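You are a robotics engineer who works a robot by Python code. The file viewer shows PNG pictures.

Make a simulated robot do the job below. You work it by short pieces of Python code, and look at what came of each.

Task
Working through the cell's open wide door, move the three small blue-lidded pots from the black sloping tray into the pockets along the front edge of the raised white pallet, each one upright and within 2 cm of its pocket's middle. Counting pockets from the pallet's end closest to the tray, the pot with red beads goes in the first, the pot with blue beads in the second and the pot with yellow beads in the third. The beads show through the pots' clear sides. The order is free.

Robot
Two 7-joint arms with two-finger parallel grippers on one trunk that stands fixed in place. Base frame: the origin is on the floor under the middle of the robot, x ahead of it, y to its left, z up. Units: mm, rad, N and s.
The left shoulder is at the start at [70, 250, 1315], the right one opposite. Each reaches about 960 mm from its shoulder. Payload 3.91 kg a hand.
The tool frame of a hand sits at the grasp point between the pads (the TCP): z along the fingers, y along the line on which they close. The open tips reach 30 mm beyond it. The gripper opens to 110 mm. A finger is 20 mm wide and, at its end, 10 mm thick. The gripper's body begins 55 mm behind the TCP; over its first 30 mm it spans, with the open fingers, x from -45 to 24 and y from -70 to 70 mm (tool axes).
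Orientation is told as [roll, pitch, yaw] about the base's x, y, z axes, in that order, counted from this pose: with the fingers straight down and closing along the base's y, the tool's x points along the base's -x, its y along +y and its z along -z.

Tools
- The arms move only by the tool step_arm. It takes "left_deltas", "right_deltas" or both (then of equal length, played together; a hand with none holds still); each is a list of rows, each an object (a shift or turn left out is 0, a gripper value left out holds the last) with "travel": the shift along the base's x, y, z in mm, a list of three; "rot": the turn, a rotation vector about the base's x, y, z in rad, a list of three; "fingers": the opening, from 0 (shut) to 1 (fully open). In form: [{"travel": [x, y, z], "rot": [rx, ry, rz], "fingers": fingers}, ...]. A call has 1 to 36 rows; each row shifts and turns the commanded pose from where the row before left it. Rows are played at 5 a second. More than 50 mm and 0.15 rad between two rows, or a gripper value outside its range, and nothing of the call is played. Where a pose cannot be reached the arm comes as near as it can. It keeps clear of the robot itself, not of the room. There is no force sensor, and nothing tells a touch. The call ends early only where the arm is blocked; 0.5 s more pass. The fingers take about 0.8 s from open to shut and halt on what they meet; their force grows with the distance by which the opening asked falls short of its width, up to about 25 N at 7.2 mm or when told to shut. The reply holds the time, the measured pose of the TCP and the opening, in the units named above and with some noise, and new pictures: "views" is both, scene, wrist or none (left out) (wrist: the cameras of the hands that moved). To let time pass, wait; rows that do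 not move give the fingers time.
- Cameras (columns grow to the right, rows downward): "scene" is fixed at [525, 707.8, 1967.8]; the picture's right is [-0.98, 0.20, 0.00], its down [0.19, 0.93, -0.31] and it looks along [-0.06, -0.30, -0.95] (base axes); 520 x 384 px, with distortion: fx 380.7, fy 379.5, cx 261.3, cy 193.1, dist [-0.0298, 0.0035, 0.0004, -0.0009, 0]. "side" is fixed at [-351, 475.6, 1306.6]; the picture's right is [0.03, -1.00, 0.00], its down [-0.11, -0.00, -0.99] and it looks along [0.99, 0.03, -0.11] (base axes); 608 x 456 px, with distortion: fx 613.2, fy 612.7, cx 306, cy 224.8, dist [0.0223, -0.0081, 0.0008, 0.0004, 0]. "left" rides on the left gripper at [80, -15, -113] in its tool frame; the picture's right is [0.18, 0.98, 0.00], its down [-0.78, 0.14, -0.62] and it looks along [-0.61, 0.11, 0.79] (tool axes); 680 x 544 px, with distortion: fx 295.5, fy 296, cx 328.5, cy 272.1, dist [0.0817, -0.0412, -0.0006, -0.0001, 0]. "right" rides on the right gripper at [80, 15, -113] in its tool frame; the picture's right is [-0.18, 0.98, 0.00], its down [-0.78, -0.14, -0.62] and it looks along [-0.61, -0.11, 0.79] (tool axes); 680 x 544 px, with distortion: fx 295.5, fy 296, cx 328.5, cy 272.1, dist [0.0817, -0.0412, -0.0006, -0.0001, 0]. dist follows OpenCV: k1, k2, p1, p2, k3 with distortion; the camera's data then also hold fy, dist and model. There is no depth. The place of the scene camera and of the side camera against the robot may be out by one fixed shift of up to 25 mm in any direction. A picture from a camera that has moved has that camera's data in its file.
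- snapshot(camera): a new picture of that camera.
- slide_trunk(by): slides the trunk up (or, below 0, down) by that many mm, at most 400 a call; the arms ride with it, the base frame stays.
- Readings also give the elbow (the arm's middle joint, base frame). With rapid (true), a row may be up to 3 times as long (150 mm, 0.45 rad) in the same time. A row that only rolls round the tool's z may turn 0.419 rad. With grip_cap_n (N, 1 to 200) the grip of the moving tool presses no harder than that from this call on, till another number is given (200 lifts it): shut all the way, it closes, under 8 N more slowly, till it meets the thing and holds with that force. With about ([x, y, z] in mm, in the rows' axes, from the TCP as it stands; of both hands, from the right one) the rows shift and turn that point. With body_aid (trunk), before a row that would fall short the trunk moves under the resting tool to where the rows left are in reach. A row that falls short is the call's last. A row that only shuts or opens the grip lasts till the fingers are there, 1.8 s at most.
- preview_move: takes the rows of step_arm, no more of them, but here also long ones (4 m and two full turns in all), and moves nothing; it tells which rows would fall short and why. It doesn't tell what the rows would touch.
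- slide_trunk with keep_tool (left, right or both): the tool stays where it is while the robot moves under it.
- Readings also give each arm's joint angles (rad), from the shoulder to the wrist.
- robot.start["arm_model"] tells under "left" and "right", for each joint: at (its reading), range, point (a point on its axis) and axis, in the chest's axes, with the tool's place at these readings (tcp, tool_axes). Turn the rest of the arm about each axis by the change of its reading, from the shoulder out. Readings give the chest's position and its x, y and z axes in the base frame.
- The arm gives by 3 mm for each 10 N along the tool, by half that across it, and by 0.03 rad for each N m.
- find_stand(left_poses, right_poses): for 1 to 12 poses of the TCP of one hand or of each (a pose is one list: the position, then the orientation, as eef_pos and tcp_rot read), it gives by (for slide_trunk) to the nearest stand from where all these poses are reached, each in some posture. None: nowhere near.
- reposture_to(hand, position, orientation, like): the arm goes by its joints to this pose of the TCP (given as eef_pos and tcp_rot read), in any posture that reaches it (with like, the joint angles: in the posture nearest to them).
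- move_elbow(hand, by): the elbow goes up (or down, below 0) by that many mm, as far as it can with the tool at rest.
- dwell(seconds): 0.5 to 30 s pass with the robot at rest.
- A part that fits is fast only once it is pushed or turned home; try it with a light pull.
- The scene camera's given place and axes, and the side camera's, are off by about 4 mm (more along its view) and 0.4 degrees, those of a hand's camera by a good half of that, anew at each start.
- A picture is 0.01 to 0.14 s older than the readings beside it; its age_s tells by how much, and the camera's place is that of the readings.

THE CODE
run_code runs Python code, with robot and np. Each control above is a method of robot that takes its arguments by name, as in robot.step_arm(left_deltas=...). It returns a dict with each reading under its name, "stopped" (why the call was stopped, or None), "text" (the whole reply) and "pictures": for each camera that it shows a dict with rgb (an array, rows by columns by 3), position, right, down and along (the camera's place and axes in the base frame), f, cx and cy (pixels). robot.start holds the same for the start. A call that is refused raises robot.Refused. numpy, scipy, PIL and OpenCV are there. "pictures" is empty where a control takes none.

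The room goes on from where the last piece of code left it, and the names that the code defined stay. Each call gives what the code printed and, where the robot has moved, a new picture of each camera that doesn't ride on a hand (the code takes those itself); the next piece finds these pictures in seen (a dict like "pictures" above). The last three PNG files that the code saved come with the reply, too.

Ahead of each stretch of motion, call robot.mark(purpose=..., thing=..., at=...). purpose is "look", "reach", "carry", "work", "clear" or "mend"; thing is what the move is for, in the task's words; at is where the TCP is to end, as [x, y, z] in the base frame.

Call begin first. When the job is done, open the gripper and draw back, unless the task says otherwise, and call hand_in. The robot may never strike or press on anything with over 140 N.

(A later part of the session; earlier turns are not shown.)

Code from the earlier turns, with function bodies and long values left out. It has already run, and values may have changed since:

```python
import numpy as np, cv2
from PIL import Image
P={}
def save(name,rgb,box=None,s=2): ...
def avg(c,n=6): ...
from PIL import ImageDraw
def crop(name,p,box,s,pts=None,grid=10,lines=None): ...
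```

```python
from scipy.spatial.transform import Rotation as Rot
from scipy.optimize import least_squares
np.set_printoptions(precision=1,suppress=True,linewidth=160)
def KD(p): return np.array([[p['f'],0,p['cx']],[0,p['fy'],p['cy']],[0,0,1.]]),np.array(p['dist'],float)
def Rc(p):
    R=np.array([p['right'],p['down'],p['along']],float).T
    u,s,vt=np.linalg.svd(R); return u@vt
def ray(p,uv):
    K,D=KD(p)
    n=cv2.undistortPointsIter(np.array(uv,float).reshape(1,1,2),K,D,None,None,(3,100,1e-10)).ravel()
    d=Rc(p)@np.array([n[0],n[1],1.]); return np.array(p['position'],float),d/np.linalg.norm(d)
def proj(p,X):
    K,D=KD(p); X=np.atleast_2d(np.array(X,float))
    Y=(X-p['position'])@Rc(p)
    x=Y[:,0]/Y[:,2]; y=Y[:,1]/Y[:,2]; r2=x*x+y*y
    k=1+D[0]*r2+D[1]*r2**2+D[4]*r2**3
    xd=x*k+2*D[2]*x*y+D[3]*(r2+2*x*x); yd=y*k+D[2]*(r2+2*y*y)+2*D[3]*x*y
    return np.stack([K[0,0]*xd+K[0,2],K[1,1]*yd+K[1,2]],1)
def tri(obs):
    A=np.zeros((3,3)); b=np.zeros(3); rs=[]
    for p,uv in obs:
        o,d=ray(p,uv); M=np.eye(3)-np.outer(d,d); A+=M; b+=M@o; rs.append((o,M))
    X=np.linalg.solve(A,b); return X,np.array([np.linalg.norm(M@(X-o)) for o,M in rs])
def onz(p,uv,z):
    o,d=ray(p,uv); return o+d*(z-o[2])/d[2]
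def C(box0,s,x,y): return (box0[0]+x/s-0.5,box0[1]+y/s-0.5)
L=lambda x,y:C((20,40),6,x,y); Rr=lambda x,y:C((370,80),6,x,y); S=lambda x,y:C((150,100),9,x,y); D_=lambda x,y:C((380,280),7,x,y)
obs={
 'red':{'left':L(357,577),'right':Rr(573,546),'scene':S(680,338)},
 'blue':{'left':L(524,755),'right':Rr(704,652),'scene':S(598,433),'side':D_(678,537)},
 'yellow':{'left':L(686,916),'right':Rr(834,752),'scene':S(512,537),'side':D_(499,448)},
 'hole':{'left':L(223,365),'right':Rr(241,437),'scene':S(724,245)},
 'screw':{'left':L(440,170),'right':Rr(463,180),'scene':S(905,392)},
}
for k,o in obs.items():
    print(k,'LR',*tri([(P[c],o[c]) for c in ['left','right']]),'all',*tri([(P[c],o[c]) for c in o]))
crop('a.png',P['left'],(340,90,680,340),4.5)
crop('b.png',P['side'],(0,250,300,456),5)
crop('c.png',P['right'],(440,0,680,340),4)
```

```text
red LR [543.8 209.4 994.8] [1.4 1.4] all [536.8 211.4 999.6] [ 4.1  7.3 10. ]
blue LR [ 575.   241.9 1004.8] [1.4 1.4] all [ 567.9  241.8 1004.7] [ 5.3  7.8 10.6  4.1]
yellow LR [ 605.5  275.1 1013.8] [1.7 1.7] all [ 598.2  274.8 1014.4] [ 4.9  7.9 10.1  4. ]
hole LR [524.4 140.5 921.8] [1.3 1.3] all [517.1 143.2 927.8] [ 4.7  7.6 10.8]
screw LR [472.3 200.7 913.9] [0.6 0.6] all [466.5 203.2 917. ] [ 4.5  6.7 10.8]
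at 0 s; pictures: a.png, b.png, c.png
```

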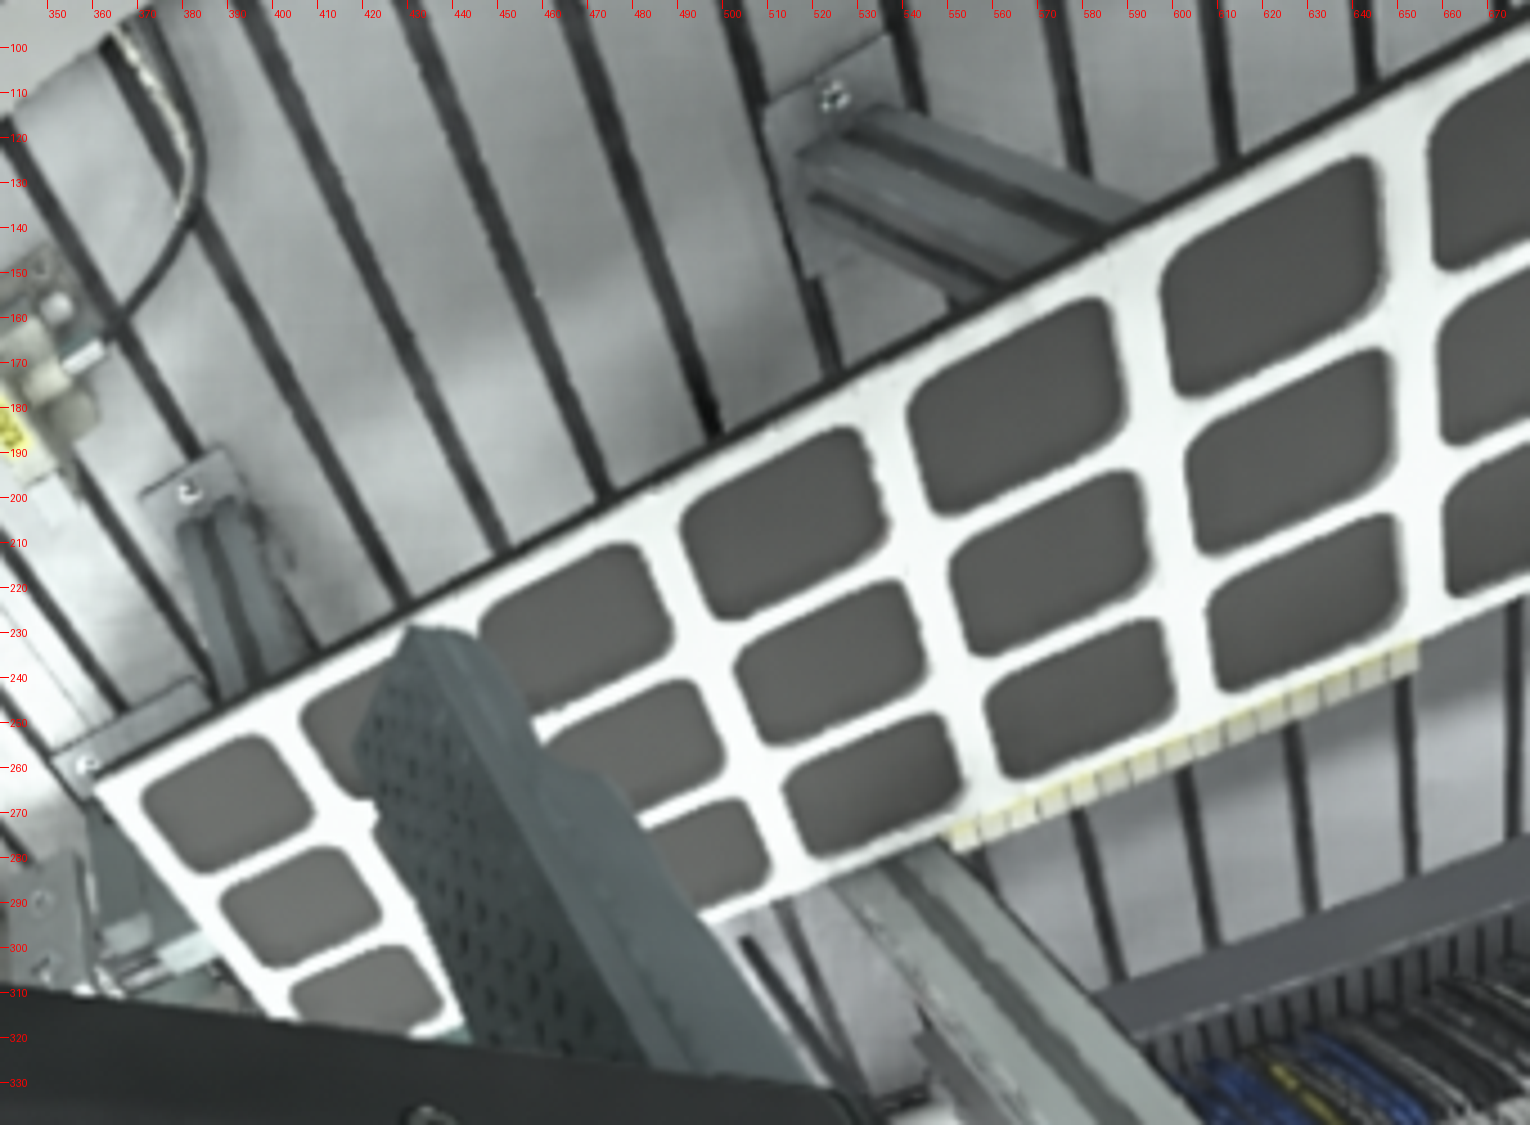

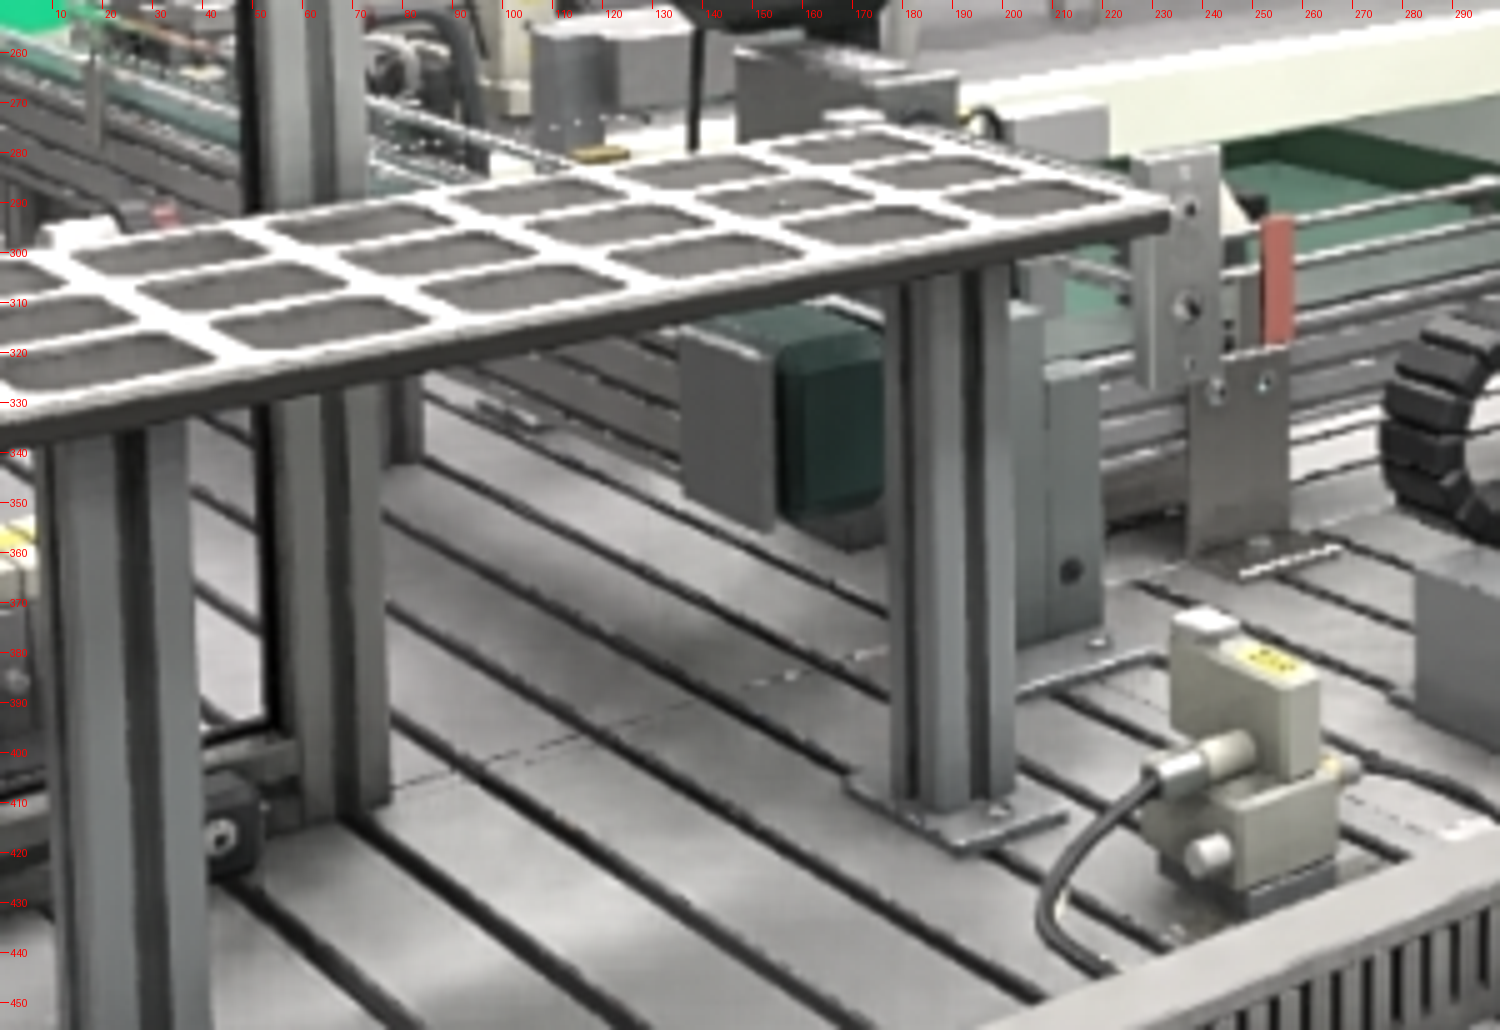

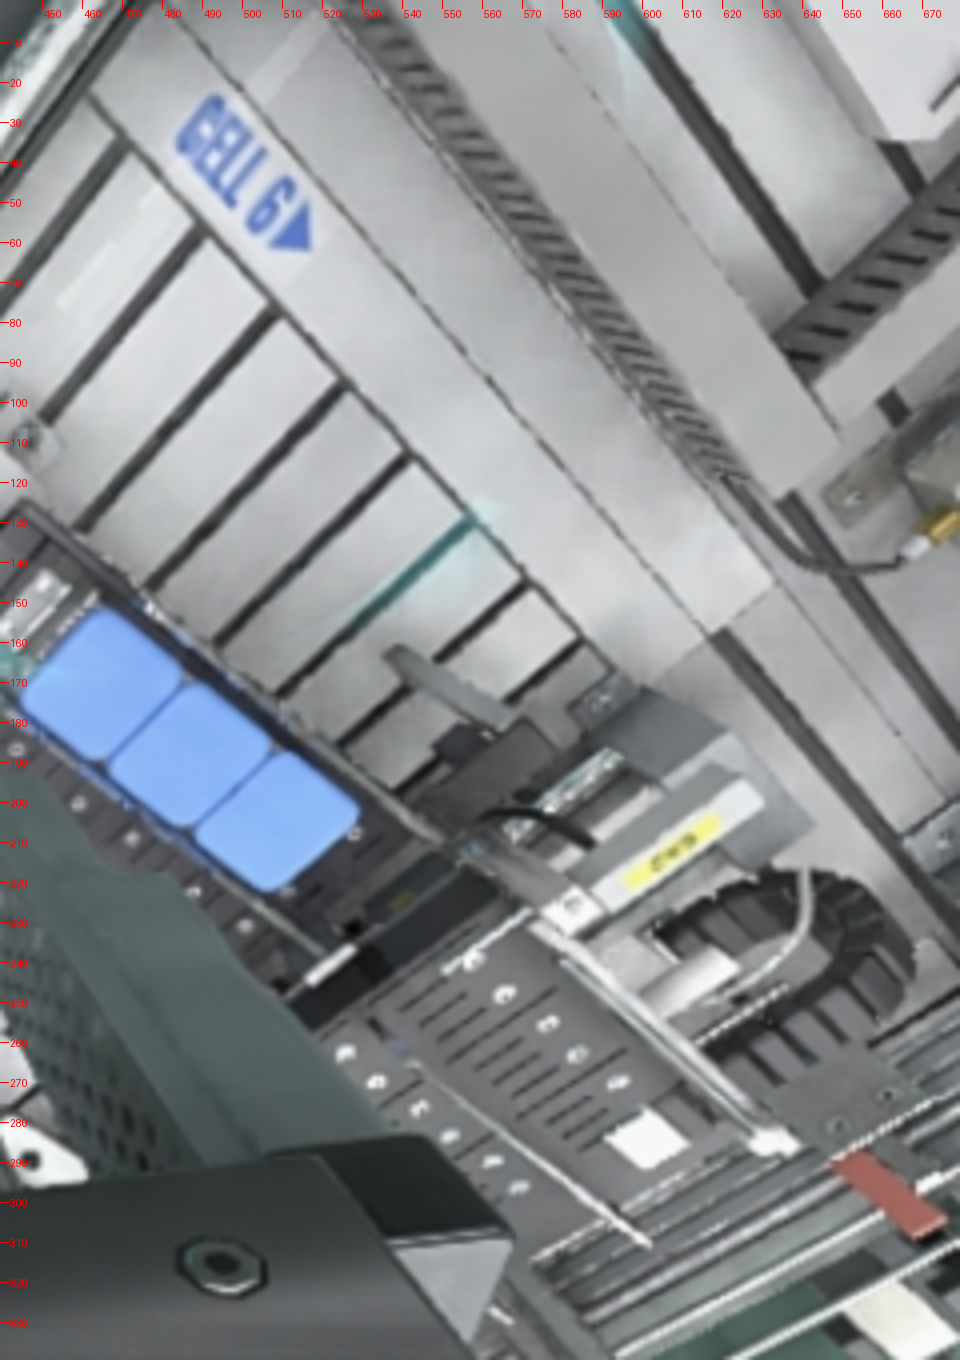

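```python
F=lambda x,y:C((160,270),7,x,y); L2=lambda x,y:C((340,90),4.5,x,y); D2=lambda x,y:C((0,250),5,x,y); R2=lambda x,y:C((440,0),4,x,y)
Lf=lambda x,y:C((0,0),2,x,y); Sf=lambda x,y:C((0,0),3,x,y); Df=lambda x,y:C((0,0),2.5,x,y)
obs.update({
'p11':{'scene':F(461,241),'left':L2(227,803),'side':D2(1029,199)},
'p21':{'scene':F(609,345),'side':D2(875,226)},
'p31':{'scene':F(761,450),'side':D2(706,254)},
'p41':{'scene':F(917,557),'left':L2(783,524),'side':D2(521,286)},
'p51':{'scene':F(1075,667),'left':L2(1017,407),'side':D2(318,321)},
'p12':{'scene':F(359,394),'left':L2(300,907),'side':D2(935,173)},
'p42':{'scene':F(820,720),'left':L2(830,662),'side':D2(437,254)},
'p13':{'scene':F(255,550),'side':D2(849,149)},
'pc':{'scene':F(436,100),'left':L2(92,789),'side':D2(1170,205)},
'tri':{'scene':S(1090,667),'left':L(910,55),'right':R2(312,251)},
'lab2':{'scene':S(502,887),'right':R2(672,853),'side':Df(928,794)},
'lab1':{'scene':Sf(741,804),'left':Lf(682,369),'side':D2(1268,658)},
'bolt':{'scene':Sf(1077,781),'left':Lf(636,25)},
})
P0={c:dict(P[c]) for c in P}
def adj(p,dt,dr):
    q=dict(p); R=Rot.from_rotvec(dr).as_matrix()@Rc(p)
    q['position']=np.array(p['position'])+dt; q['right'],q['down'],q['along']=R.T; return q
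cams=['scene','side','left','right']; keys=list(obs)
X0=np.array([tri([(P0[c],obs[k][c]) for c in obs[k]])[0] for k in keys])
fixed=[('side',Df(568,411),[451.9,542+60,1299.5]),('side',Df(804,412),[451.9,542-60,1299.5])]
def unpack(x):
    sh=x[:3]; Q={}
    for i,c in enumerate(cams):
        v=x[3+6*i:9+6*i]; Q[c]=adj(P0[c],v[:3]+(sh if i<2 else 0),v[3:]/1000)
    return Q,x[27:].reshape(-1,3)
def res(x):
    Q,X=unpack(x); r=[x[:3]/14]
    for i,c in enumerate(cams):
        v=x[3+6*i:9+6*i]; r+= [v[:3]/(3.5 if i<2 else 1.5),v[3:]/(5 if i<2 else 3)]
    for k,Xk in zip(keys,X):
        for c,uv in obs[k].items(): r.append((proj(Q[c],Xk)[0]-uv)/0.5)
    for c,uv,Xk in fixed: r.append((proj(Q[c],Xk)[0]-uv)/1.0)
    zs=np.array([X[keys.index(k)][2] for k in keys if k[0]=='p']); r.append((zs-zs.mean())/1.0)
    return np.concatenate(r)
sol=least_squares(res,np.r_[np.zeros(27),X0.ravel()],loss='soft_l1')
Q,X=unpack(sol.x); print(sol.cost,sol.x[:3],sol.x[3:27].reshape(4,6))
W={k:Xk for k,Xk in zip(keys,X)}
for k in keys: print(k,W[k],{c:np.round(proj(Q[c],W[k])[0]-uv,1) for c,uv in obs[k].items()})
```

```text
136.614531692631 [11.2  3.2  0.4] [[ 1.1  0.1 -1.2 -5.  -6.  -2.4]
 [-0.5  0.1  1.2 -3.4 -2.8 -0.4]
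 [ 0.3  0.5  4.3  2.4 -0.2  0.3]
 [-0.4  0.6  0.1  1.   0.1  2.7]]
red [543.5 210.4 997. ] {'left': array([-0. ,  0.1]), 'right': array([-0., -0.]), 'scene': array([0.2, 0. ])}
blue [ 574.6  242.9 1007.1] {'left': array([-0.1, -0. ]), 'right': array([0., 0.]), 'scene': array([-0. ,  0.2]), 'side': array([-0.1,  0. ])}
yellow [ 604.9  275.9 1016.7] {'left': array([-0.5,  0.2]), 'right': array([0., 0.]), 'scene': array([0.1, 0.1]), 'side': array([-0.4,  0.3])}
hole [524.  141.7 924.2] {'left': array([-0.1,  0.1]), 'right': array([-0. , -0.1]), 'scene': array([-0.1,  0.2])}
screw [472.2 201.9 915.6] {'left': array([ 0.2, -0.2]), 'right': array([0. , 0.4]), 'scene': array([ 0.3, -0.8])}
p11 [ 614.4  663.8 1098.1] {'scene': array([-0.1, -0. ]), 'left': array([ 0. , -0.1]), 'side': array([-0., -0.])}
p21 [ 574.8  703.7 1098. ] {'scene': array([-0.1, -0.2]), 'side': array([-0.1, -0. ])}
p31 [ 535.1  743.7 1098.3] {'scene': array([-0.1, -0.1]), 'side': array([-0.1,  0.1])}
p41 [ 495.1  783.8 1098.3] {'scene': array([0., 0.]), 'left': array([-0.,  0.]), 'side': array([-0. ,  0.1])}
p51 [ 455.4  824.1 1098.3] {'scene': array([0.2, 0.1]), 'left': array([-0. ,  0.1]), 'side': array([0.1, 0.1])}
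p12 [ 653.4  702.4 1098. ] {'scene': array([-0.1, -0.1]), 'left': array([ 0.1, -0.1]), 'side': array([ 0., -0.])}
p42 [ 533.5  822.2 1098. ] {'scene': array([ 0.1, -0.1]), 'left': array([0.1, 0.2]), 'side': array([0.1, 0.1])}
p13 [ 691.8  740.7 1098.1] {'scene': array([-0. , -0.1]), 'side': array([-0., -0.])}
pc [ 616.   619.  1097.5] {'scene': array([-0.7, -0. ]), 'left': array([ 0.1, -0.7]), 'side': array([-0. , -0.8])}
tri [430.9 308.  897.9] {'scene': array([ 0.3, -0.1]), 'left': array([0. , 0.2]), 'right': array([-0. , -0.1])}
lab2 [ 623.4  399.  1053.2] {'scene': array([-0.3,  0.7]), 'right': array([ 0.1, -0.1]), 'side': array([ 0.5, -0. ])}
lab1 [552.1 580.7 971.5] {'scene': array([1.5, 0.6]), 'left': array([-0. ,  0.3]), 'side': array([0.3, 0. ])}
bolt [327.2 486.9 184.9] {'scene': array([-60.3,  -0.3]), 'left': array([ 0.4, -0.2])}
at 0 s; pictures: none, as the robot has not moved
```

```python
obs.pop('bolt'); keys=list(obs)
X0=np.array([W[k] for k in keys])
sol=least_squares(res,np.r_[np.zeros(27),X0.ravel()],loss='soft_l1')
Q,X=unpack(sol.x); print(sol.cost,sol.x[:3],sol.x[3:27].reshape(4,6))
W={k:Xk for k,Xk in zip(keys,X)}
d=W['p51']-W['p11']; th=np.arctan2(d[1],d[0])-np.pi/2; print('cell yaw',np.degrees(th))
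d=W['p13']-W['p11']; print(np.degrees(np.arctan2(d[1],d[0])))
d=W['yellow']-W['red']; print('pots',np.degrees(np.arctan2(d[1],d[0])),np.degrees(np.arcsin(d[2]/np.linalg.norm(d))),np.linalg.norm(d)/2)
RC=Rot.from_euler('z',th).as_matrix()
cell=lambda X:np.array(X)@RC
base=lambda U:np.array(U)@RC.T
for k in keys: print(k,W[k],cell(W[k]))
for n,uv in {'corner post foot':Sf(588,278),'mid right post foot':Sf(415,490),'mid2':Sf(445,462),'back post foot':Sf(300,815),'left corner':Sf(1550,850),'front edge':Sf(1300,695),'front rail':Sf(850,410)}.items():
    print(n,onz(Q['scene'],uv,900),cell(onz(Q['scene'],uv,900)))
print('shoulder',cell([70,250,1315]),'TCP',cell([451.9,542,1329.5]),'elbow',cell([80.5,597.5,1513.5]),'R tcp',cell([424.3,14,1350]),'side cam',cell(Q['side']['position']),'scene cam',cell(Q['scene']['position']))
# top-down rectified view at table height
def ortho(p,z,u0,u1,v0,v1,s,name):
    us=np.arange(u1,u0,-1/s); vs=np.arange(v1,v0,-1/s)
    U,V=np.meshgrid(us,vs,indexing='ij')
    Xs=base(np.stack([U.ravel(),V.ravel(),np.full(U.size,z)],1))
    uv=proj(p,Xs).reshape(U.shape+(2,)).astype(np.float32)
    Y=(Xs-p['position'])@Rc(p); bad=((Y[:,2]<=0)|(np.hypot(Y[:,0],Y[:,1])>1.6*Y[:,2])).reshape(U.shape)
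    im=cv2.remap(p['rgb'],uv[...,0],uv[...,1],cv2.INTER_CUBIC); im[bad]=0
    im=Image.fromarray(im); d=ImageDraw.Draw(im); g=100 if s<2 else (20 if s<6 else 10)
    for u in range(int(np.ceil(u0/g))*g,int(u1),g):
        d.line([(0,(u1-u)*s),(12,(u1-u)*s)],fill='red'); d.text((14,(u1-u)*s-5),str(u),fill='red')
        for v in range(int(np.ceil(v0/g))*g,int(v1),g):
            x,y=(v1-v)*s,(u1-u)*s; d.ellipse([x-1,y-1,x+1,y+1],fill='red')
    for v in range(int(np.ceil(v0/g))*g,int(v1),g):
        d.line([((v1-v)*s,0),((v1-v)*s,12)],fill='red'); d.text(((v1-v)*s+2,12),str(v),fill='red')
    im.save(name)
ortho(Q['scene'],900,200,1200,-700,600,1.1,'a.png')
ortho(Q['left'],900,200,1200,-700,600,1.1,'b.png')
ortho(Q['right'],900,200,1200,-700,600,1.1,'c.png')
```

```text
14.501764528017173 [14.7  1.1  1. ] [[ 3.1 -1.2 -1.  -2.   0.1 -1.1]
 [-1.9  1.3  1.  -4.9 -2.2  0.7]
 [ 0.   0.7  3.7  1.  -2.1  0.1]
 [-0.1  1.   0.1  1.6 -0.3  2.6]]
cell yaw 44.86336617662934
44.851376951945184
pots 46.87118959390995 12.320661505151039 45.89831189934669
red [543.7 210.7 998.1] [ 534.  -234.2  998.1]
blue [ 574.6  243.1 1008.2] [ 578.8 -233.  1008.2]
yellow [ 605.   276.1 1017.7] [ 623.6 -231.  1017.7]
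hole [524.2 142.1 925.6] [ 471.8 -269.   925.6]
screw [472.5 202.2 916.9] [ 477.5 -190.   916.9]
p11 [ 614.6  663.3 1098.1] [ 903.5   36.6 1098.1]
p21 [ 575.   703.1 1098. ] [ 903.5   92.7 1098. ]
p31 [ 535.3  743.  1098.3] [ 903.5  149.1 1098.3]
p41 [ 495.2  783.  1098.3] [ 903.3  205.7 1098.3]
p51 [ 455.5  823.1 1098.2] [ 903.5  262.1 1098.2]
p12 [ 653.6  701.9 1098. ] [ 958.4   36.5 1098. ]
p42 [ 533.6  821.4 1097.9] [ 957.6  205.8 1097.9]
p13 [ 691.9  740.2 1098. ] [1012.6   36.6 1098. ]
pc [ 616.1  618.6 1097.6] [ 873.     3.9 1097.6]
tri [431.3 308.1 899.4] [523.  -85.8 899.4]
lab2 [ 623.6  399.1 1054. ] [ 723.5 -157.  1054. ]
lab1 [552.4 580.2 972. ] [800.8  21.6 972. ]
corner post foot [610.3 -18.9 900. ] [ 419.2 -443.9  900. ]
mid right post foot [819.4 191.8 900. ] [ 716.1 -442.1  900. ]
mid2 [786.1 167.1 900. ] [ 675.  -436.1  900. ]
back post foot [958.5 496.3 900. ] [1029.5 -324.4  900. ]
left corner [-169.   765.4  900. ] [420.1 661.7 900. ]
front edge [ 11.6 577.1 900. ] [415.3 400.9 900. ]
front rail [368. 194. 900.] [ 397.7 -122.1  900. ]
shoulder [ 226.   127.8 1315. ] TCP [ 702.6   65.4 1329.5] elbow [ 478.5  366.7 1513.5] R tcp [ 310.6 -289.4 1350. ] side cam [  97.5  577.4 1308.7] scene cam [ 884.   118.7 1967.9]
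at 0 s; pictures: a.png, b.png, c.png
```

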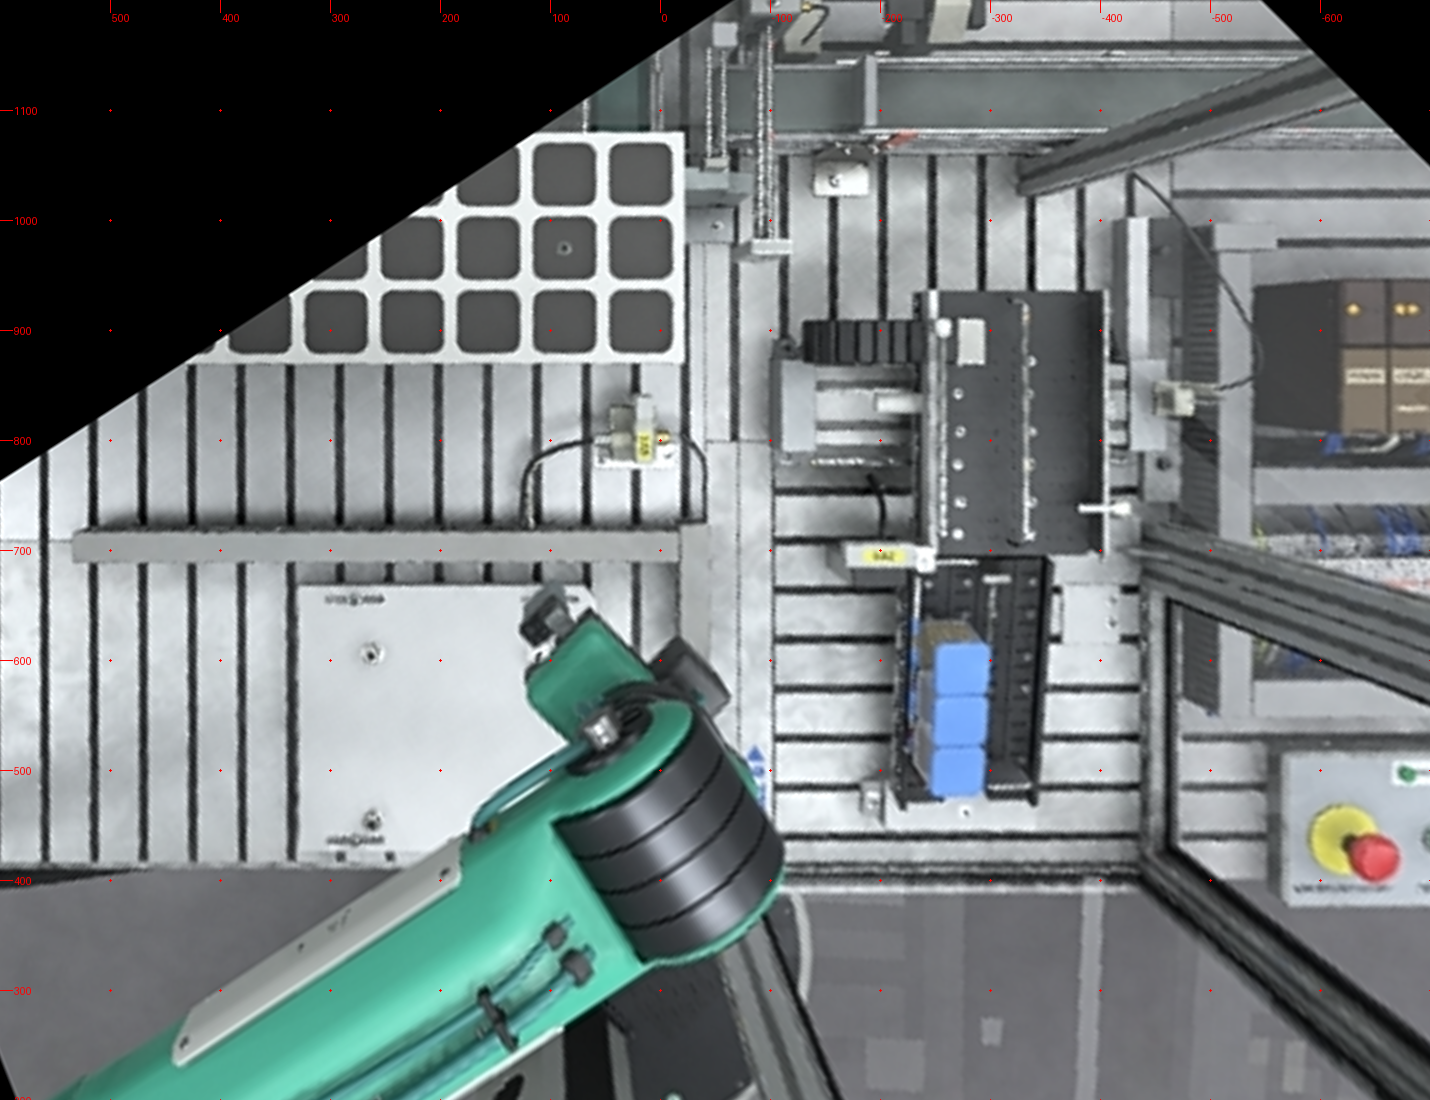

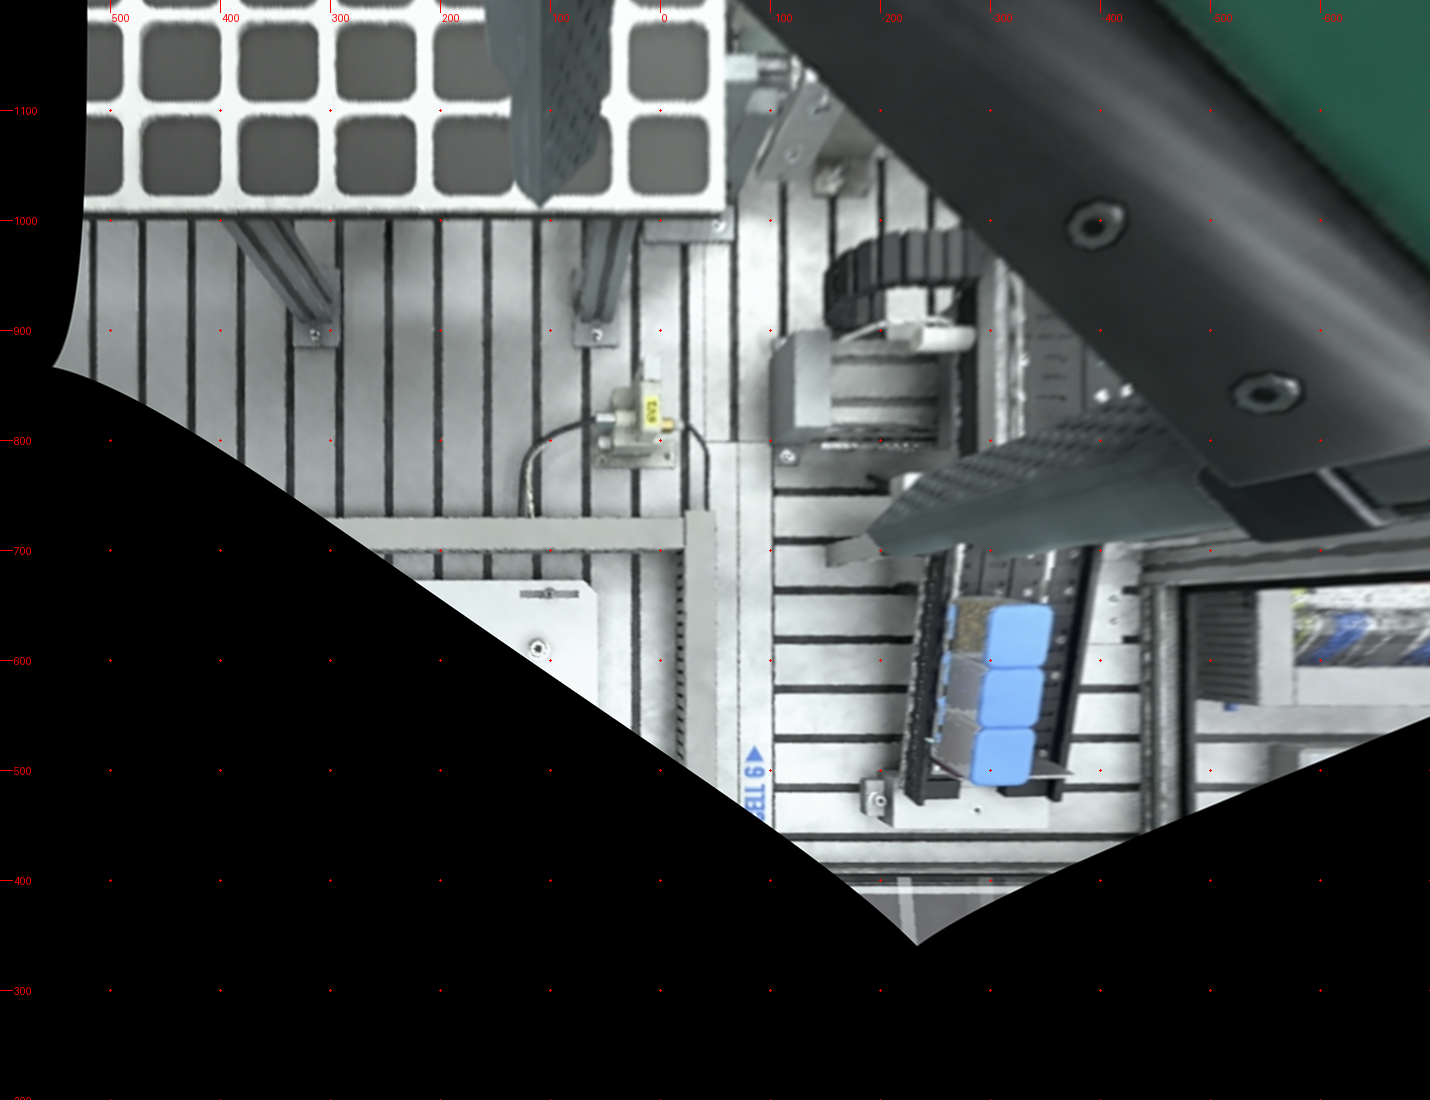

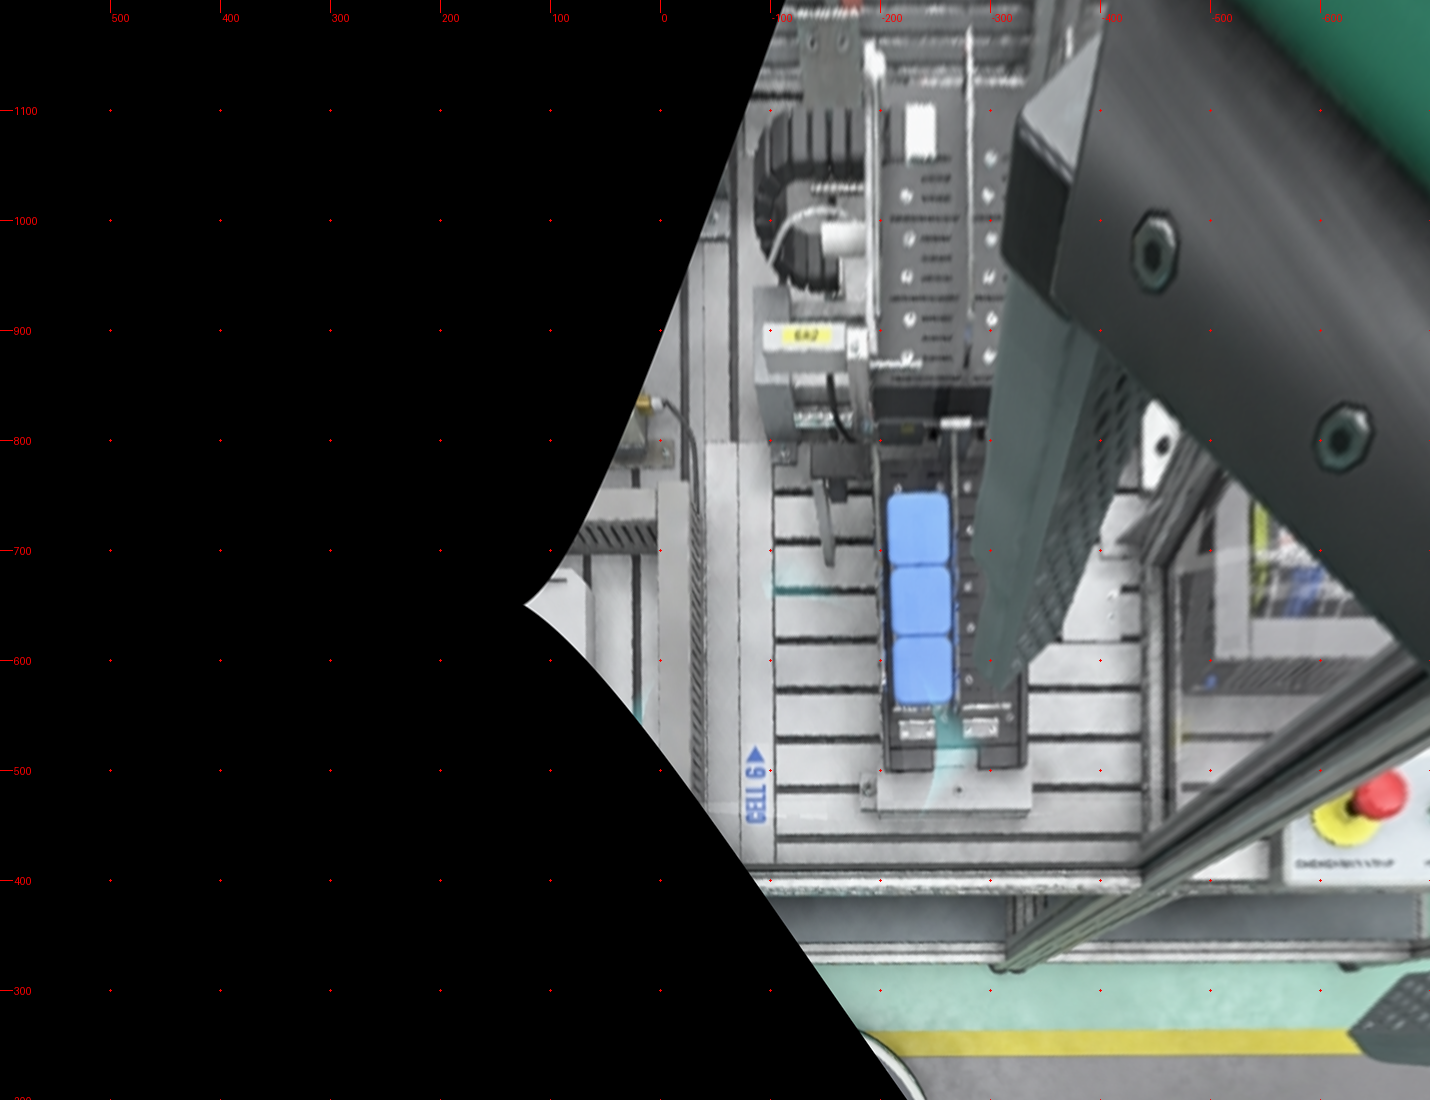

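```python
def cray(p,uv):
    o,d=ray(p,uv); return cell(o),cell(d)
def onu(p,uv,u):
    o,d=cray(p,uv); return o+d*(u-o[0])/d[0]
def onv(p,uv,v):
    o,d=cray(p,uv); return o+d*(v-o[1])/d[1]
for n,c,uv in [('side L',"side",(492,400)),('side L','side',(494,200)),('side R','side',(548,300)),('side R2','side',(553,200)),
   ('scene a','scene',Sf(893,390)),('scene a','scene',Sf(965,0)),('scene b','scene',Sf(952,390)),('scene b','scene',Sf(1050,20))]:
    print(n,[onu(Q[c],uv,u) for u in (380,400,420,440)])
crop('a.png',P['scene'],(270,0,400,150),8)
crop('b.png',P['side'],(440,100,608,456),4)
crop('c.png',P['left'],(0,0,160,160),7)
```

```text
side L [array([ 380. ,   71.8, 1083.7]), array([ 400. ,   36. , 1067.8]), array([ 420. ,    0.2, 1051.9]), array([ 440. ,  -35.6, 1036. ])]
side L [array([ 380. ,   81.5, 1271. ]), array([ 400. ,   46.3, 1268.3]), array([ 420. ,   11.2, 1265.7]), array([ 440. ,  -23.9, 1263. ])]
side R [array([ 380. ,  -33.5, 1162.1]), array([ 400. ,  -76.7, 1151.8]), array([ 420. , -120. , 1141.4]), array([ 440. , -163.2, 1131. ])]
side R2 [array([ 380. ,  -33.8, 1265.9]), array([ 400. ,  -77.1, 1262.8]), array([ 420. , -120.4, 1259.8]), array([ 440. , -163.6, 1256.8])]
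scene a [array([380. , -86.2, 953.7]), array([400. , -78.1, 994. ]), array([ 420. ,  -69.9, 1034.2]), array([ 440. ,  -61.8, 1074.5])]
scene a [array([ 380. ,  -87. , 1442.5]), array([ 400. ,  -78.8, 1463.4]), array([ 420. ,  -70.7, 1484.2]), array([ 440. ,  -62.5, 1505.1])]
scene b [array([ 380. ,  -28. , 1014.8]), array([ 400. ,  -22.2, 1052.7]), array([ 420. ,  -16.3, 1090.5]), array([ 440. ,  -10.5, 1128.3])]
scene b [array([ 380. ,  -33.5, 1457.4]), array([ 400. ,  -27.5, 1477.7]), array([ 420. ,  -21.4, 1497.9]), array([ 440. ,  -15.4, 1518.2])]
at 0 s; pictures: a.png, b.png, c.png
```

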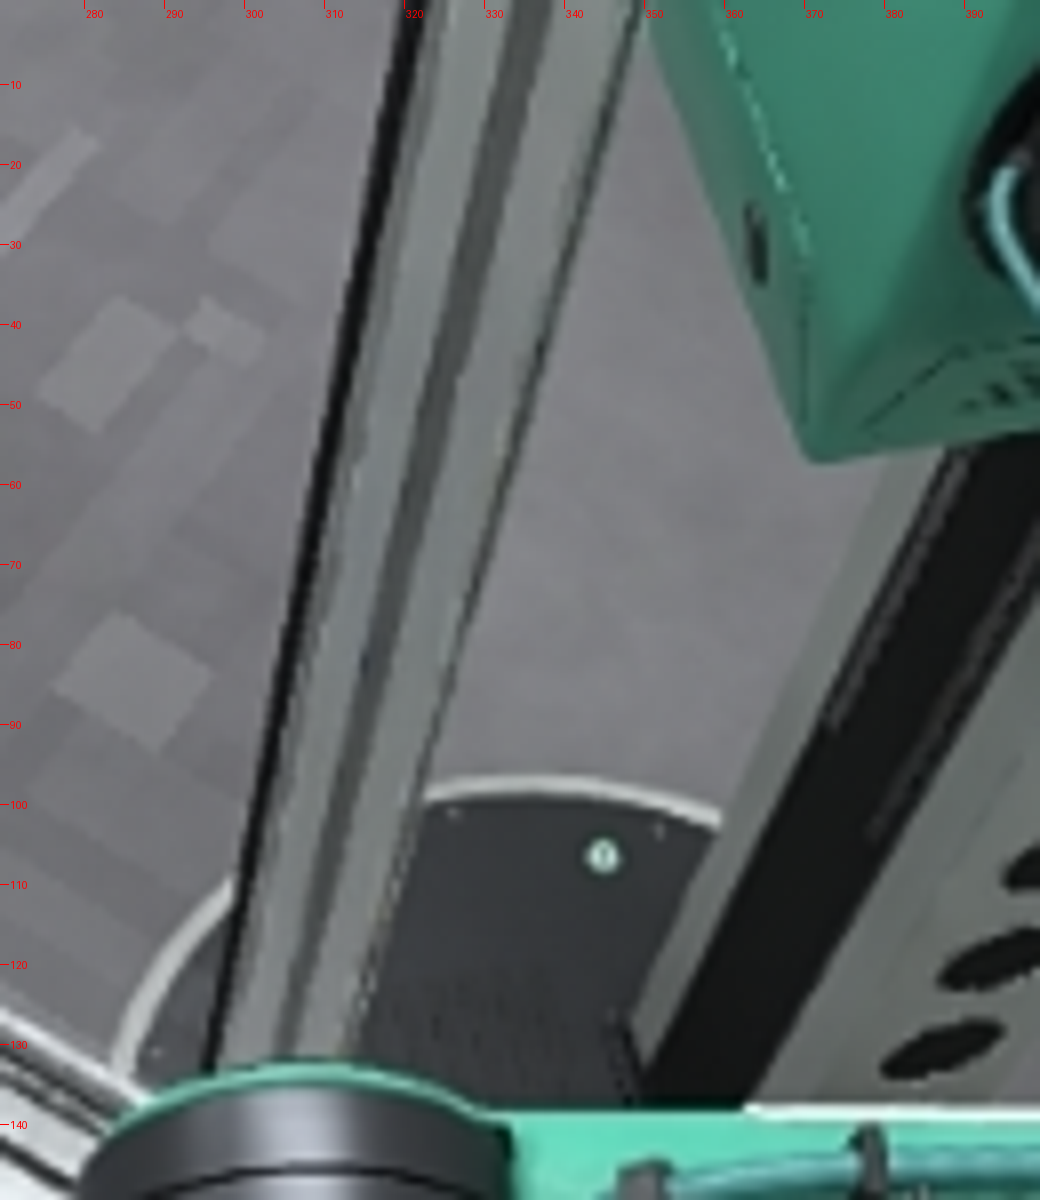

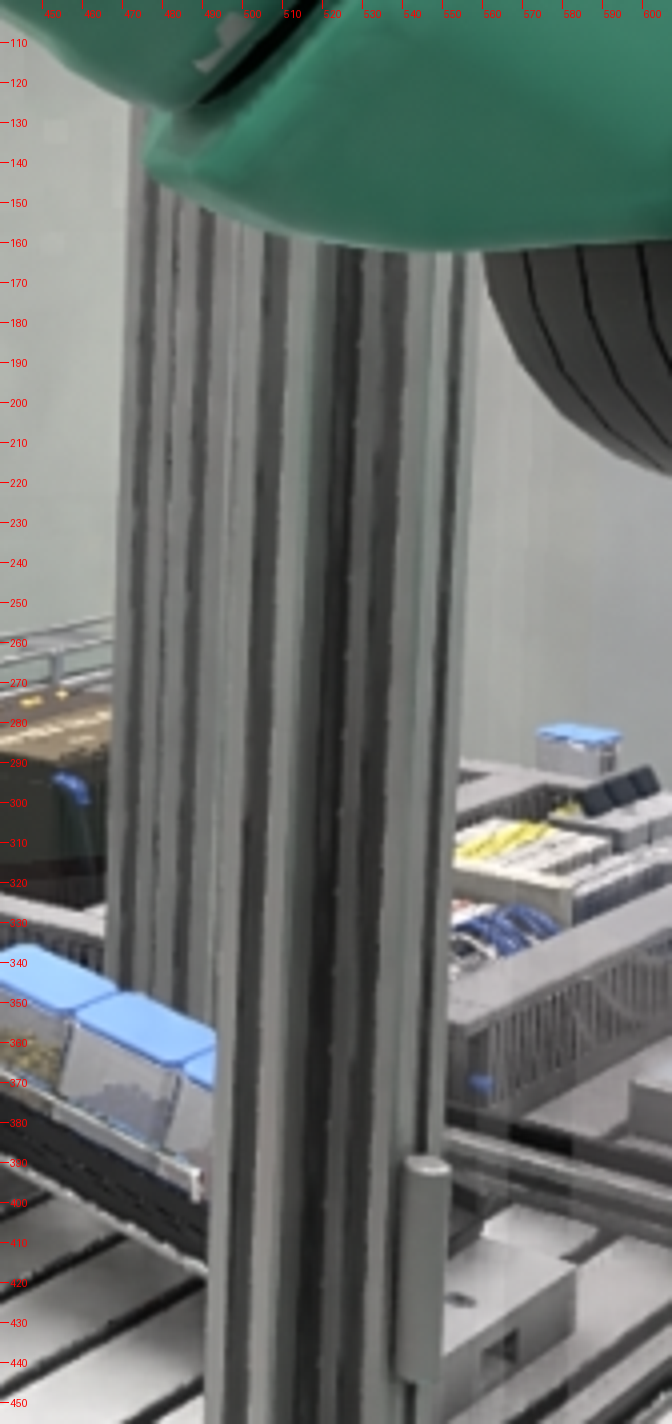

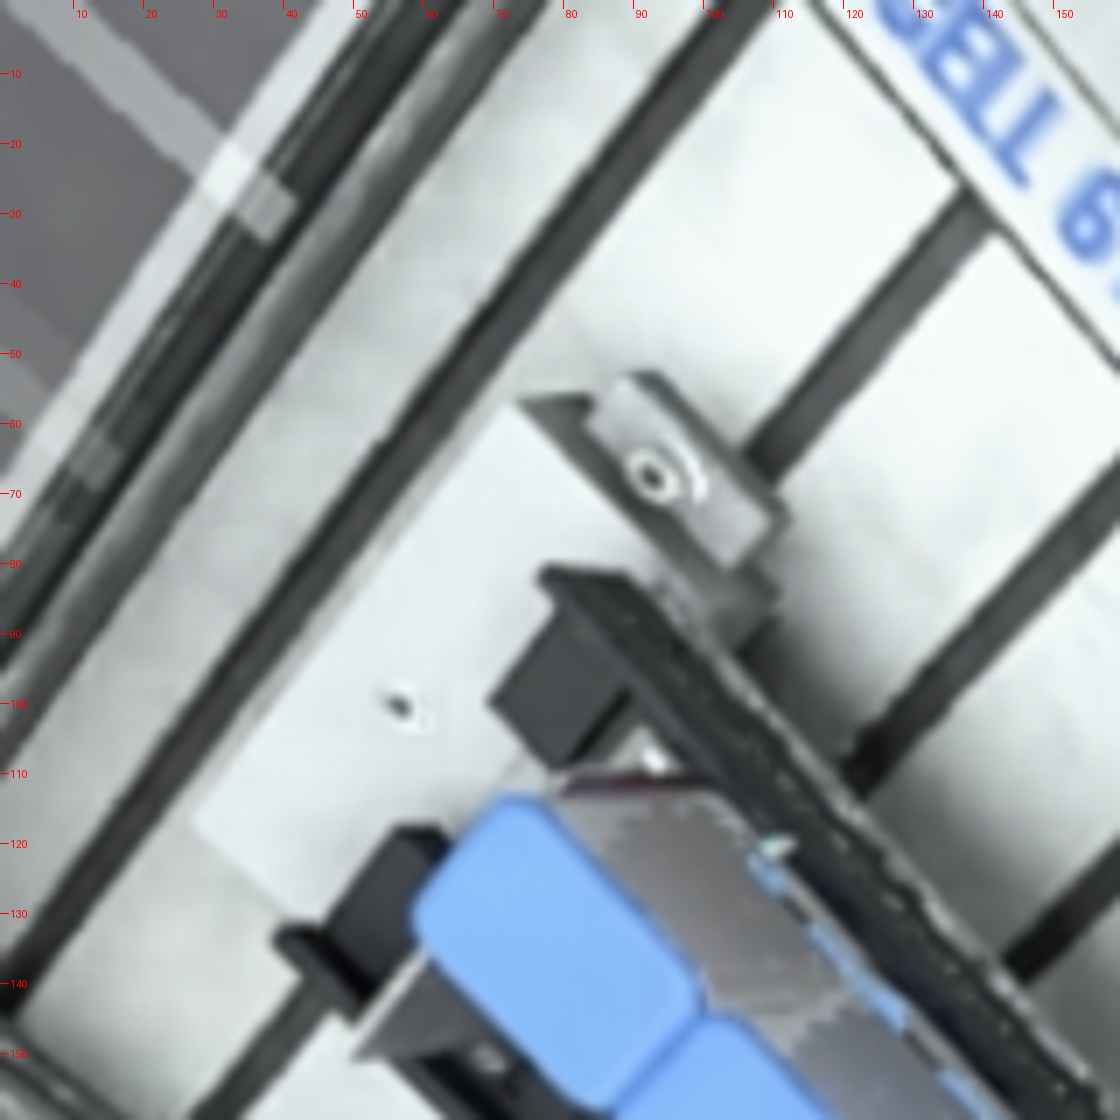

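```python
ea=cell(W['yellow']-W['red']); ea/=np.linalg.norm(ea)
eb=np.cross([0,0,1],ea); eb/=np.linalg.norm(eb); en=np.cross(ea,eb)
RT=np.array([ea,eb,en]).T; OT=cell(W['blue']); print(np.round(RT,3).tolist())
tray=lambda U:(np.array(U)-OT)@RT
untray=lambda T:np.array(T)@RT.T+OT
def ortho2(p,O,ex,ey,xr,yr,s,name,g=10):
    xs=np.arange(xr[0],xr[1],1/s); ys=np.arange(yr[1],yr[0],-1/s)
    Xg,Yg=np.meshgrid(xs,ys)
    Xs=base(O+Xg.reshape(-1,1)*ex+Yg.reshape(-1,1)*ey)
    uv=proj(p,Xs).reshape(Xg.shape+(2,)).astype(np.float32)
    im=Image.fromarray(cv2.remap(p['rgb'],uv[...,0],uv[...,1],cv2.INTER_CUBIC)); d=ImageDraw.Draw(im)
    for x in range(int(np.ceil(xr[0]/g))*g,int(xr[1]),g):
        d.text(((x-xr[0])*s,2),str(x),fill='red')
        for y in range(int(np.ceil(yr[0]/g))*g,int(yr[1]),g):
            a,b=(x-xr[0])*s,(yr[1]-y)*s; d.ellipse([a-1,b-1,a+1,b+1],fill='red')
    for y in range(int(np.ceil(yr[0]/g))*g,int(yr[1]),g): d.text((2,(yr[1]-y)*s-5),str(y),fill='red')
    if name: im.save(name)
    return im
def stack(ims,name,h=False):
    if h:
        o=Image.new('RGB',(sum(i.width for i in ims),max(i.height for i in ims))); x=0
        for i in ims: o.paste(i,(x,0)); x+=i.width
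    else:
        o=Image.new('RGB',(max(i.width for i in ims),sum(i.height for i in ims))); y=0
        for i in ims: o.paste(i,(0,y)); y+=i.height
    o.save(name)
stack([ortho2(Q[c],OT+22*eb,-ea,en,(-140,110),(-90,20),5,None) for c in ['side','left']],'a.png')
stack([ortho2(Q[c],OT,-ea,-eb,(-140,110),(-45,45),5,None) for c in ['right','left','scene']],'b.png')
r=robot.preview_move(left_deltas=[{'travel':[100,-200,-150],'rot':[0,0,-2.3]}])
print(r)
```

```text
[[0.976, -0.035, -0.213], [0.034, 0.999, -0.007], [0.213, 0.0, 0.977]]
{'stopped': None, 'text': 'every row is in reach', 'every row is in reach': '', 'pictures': {}}
at 0 s; pictures: scene, side, a.png, b.png
```

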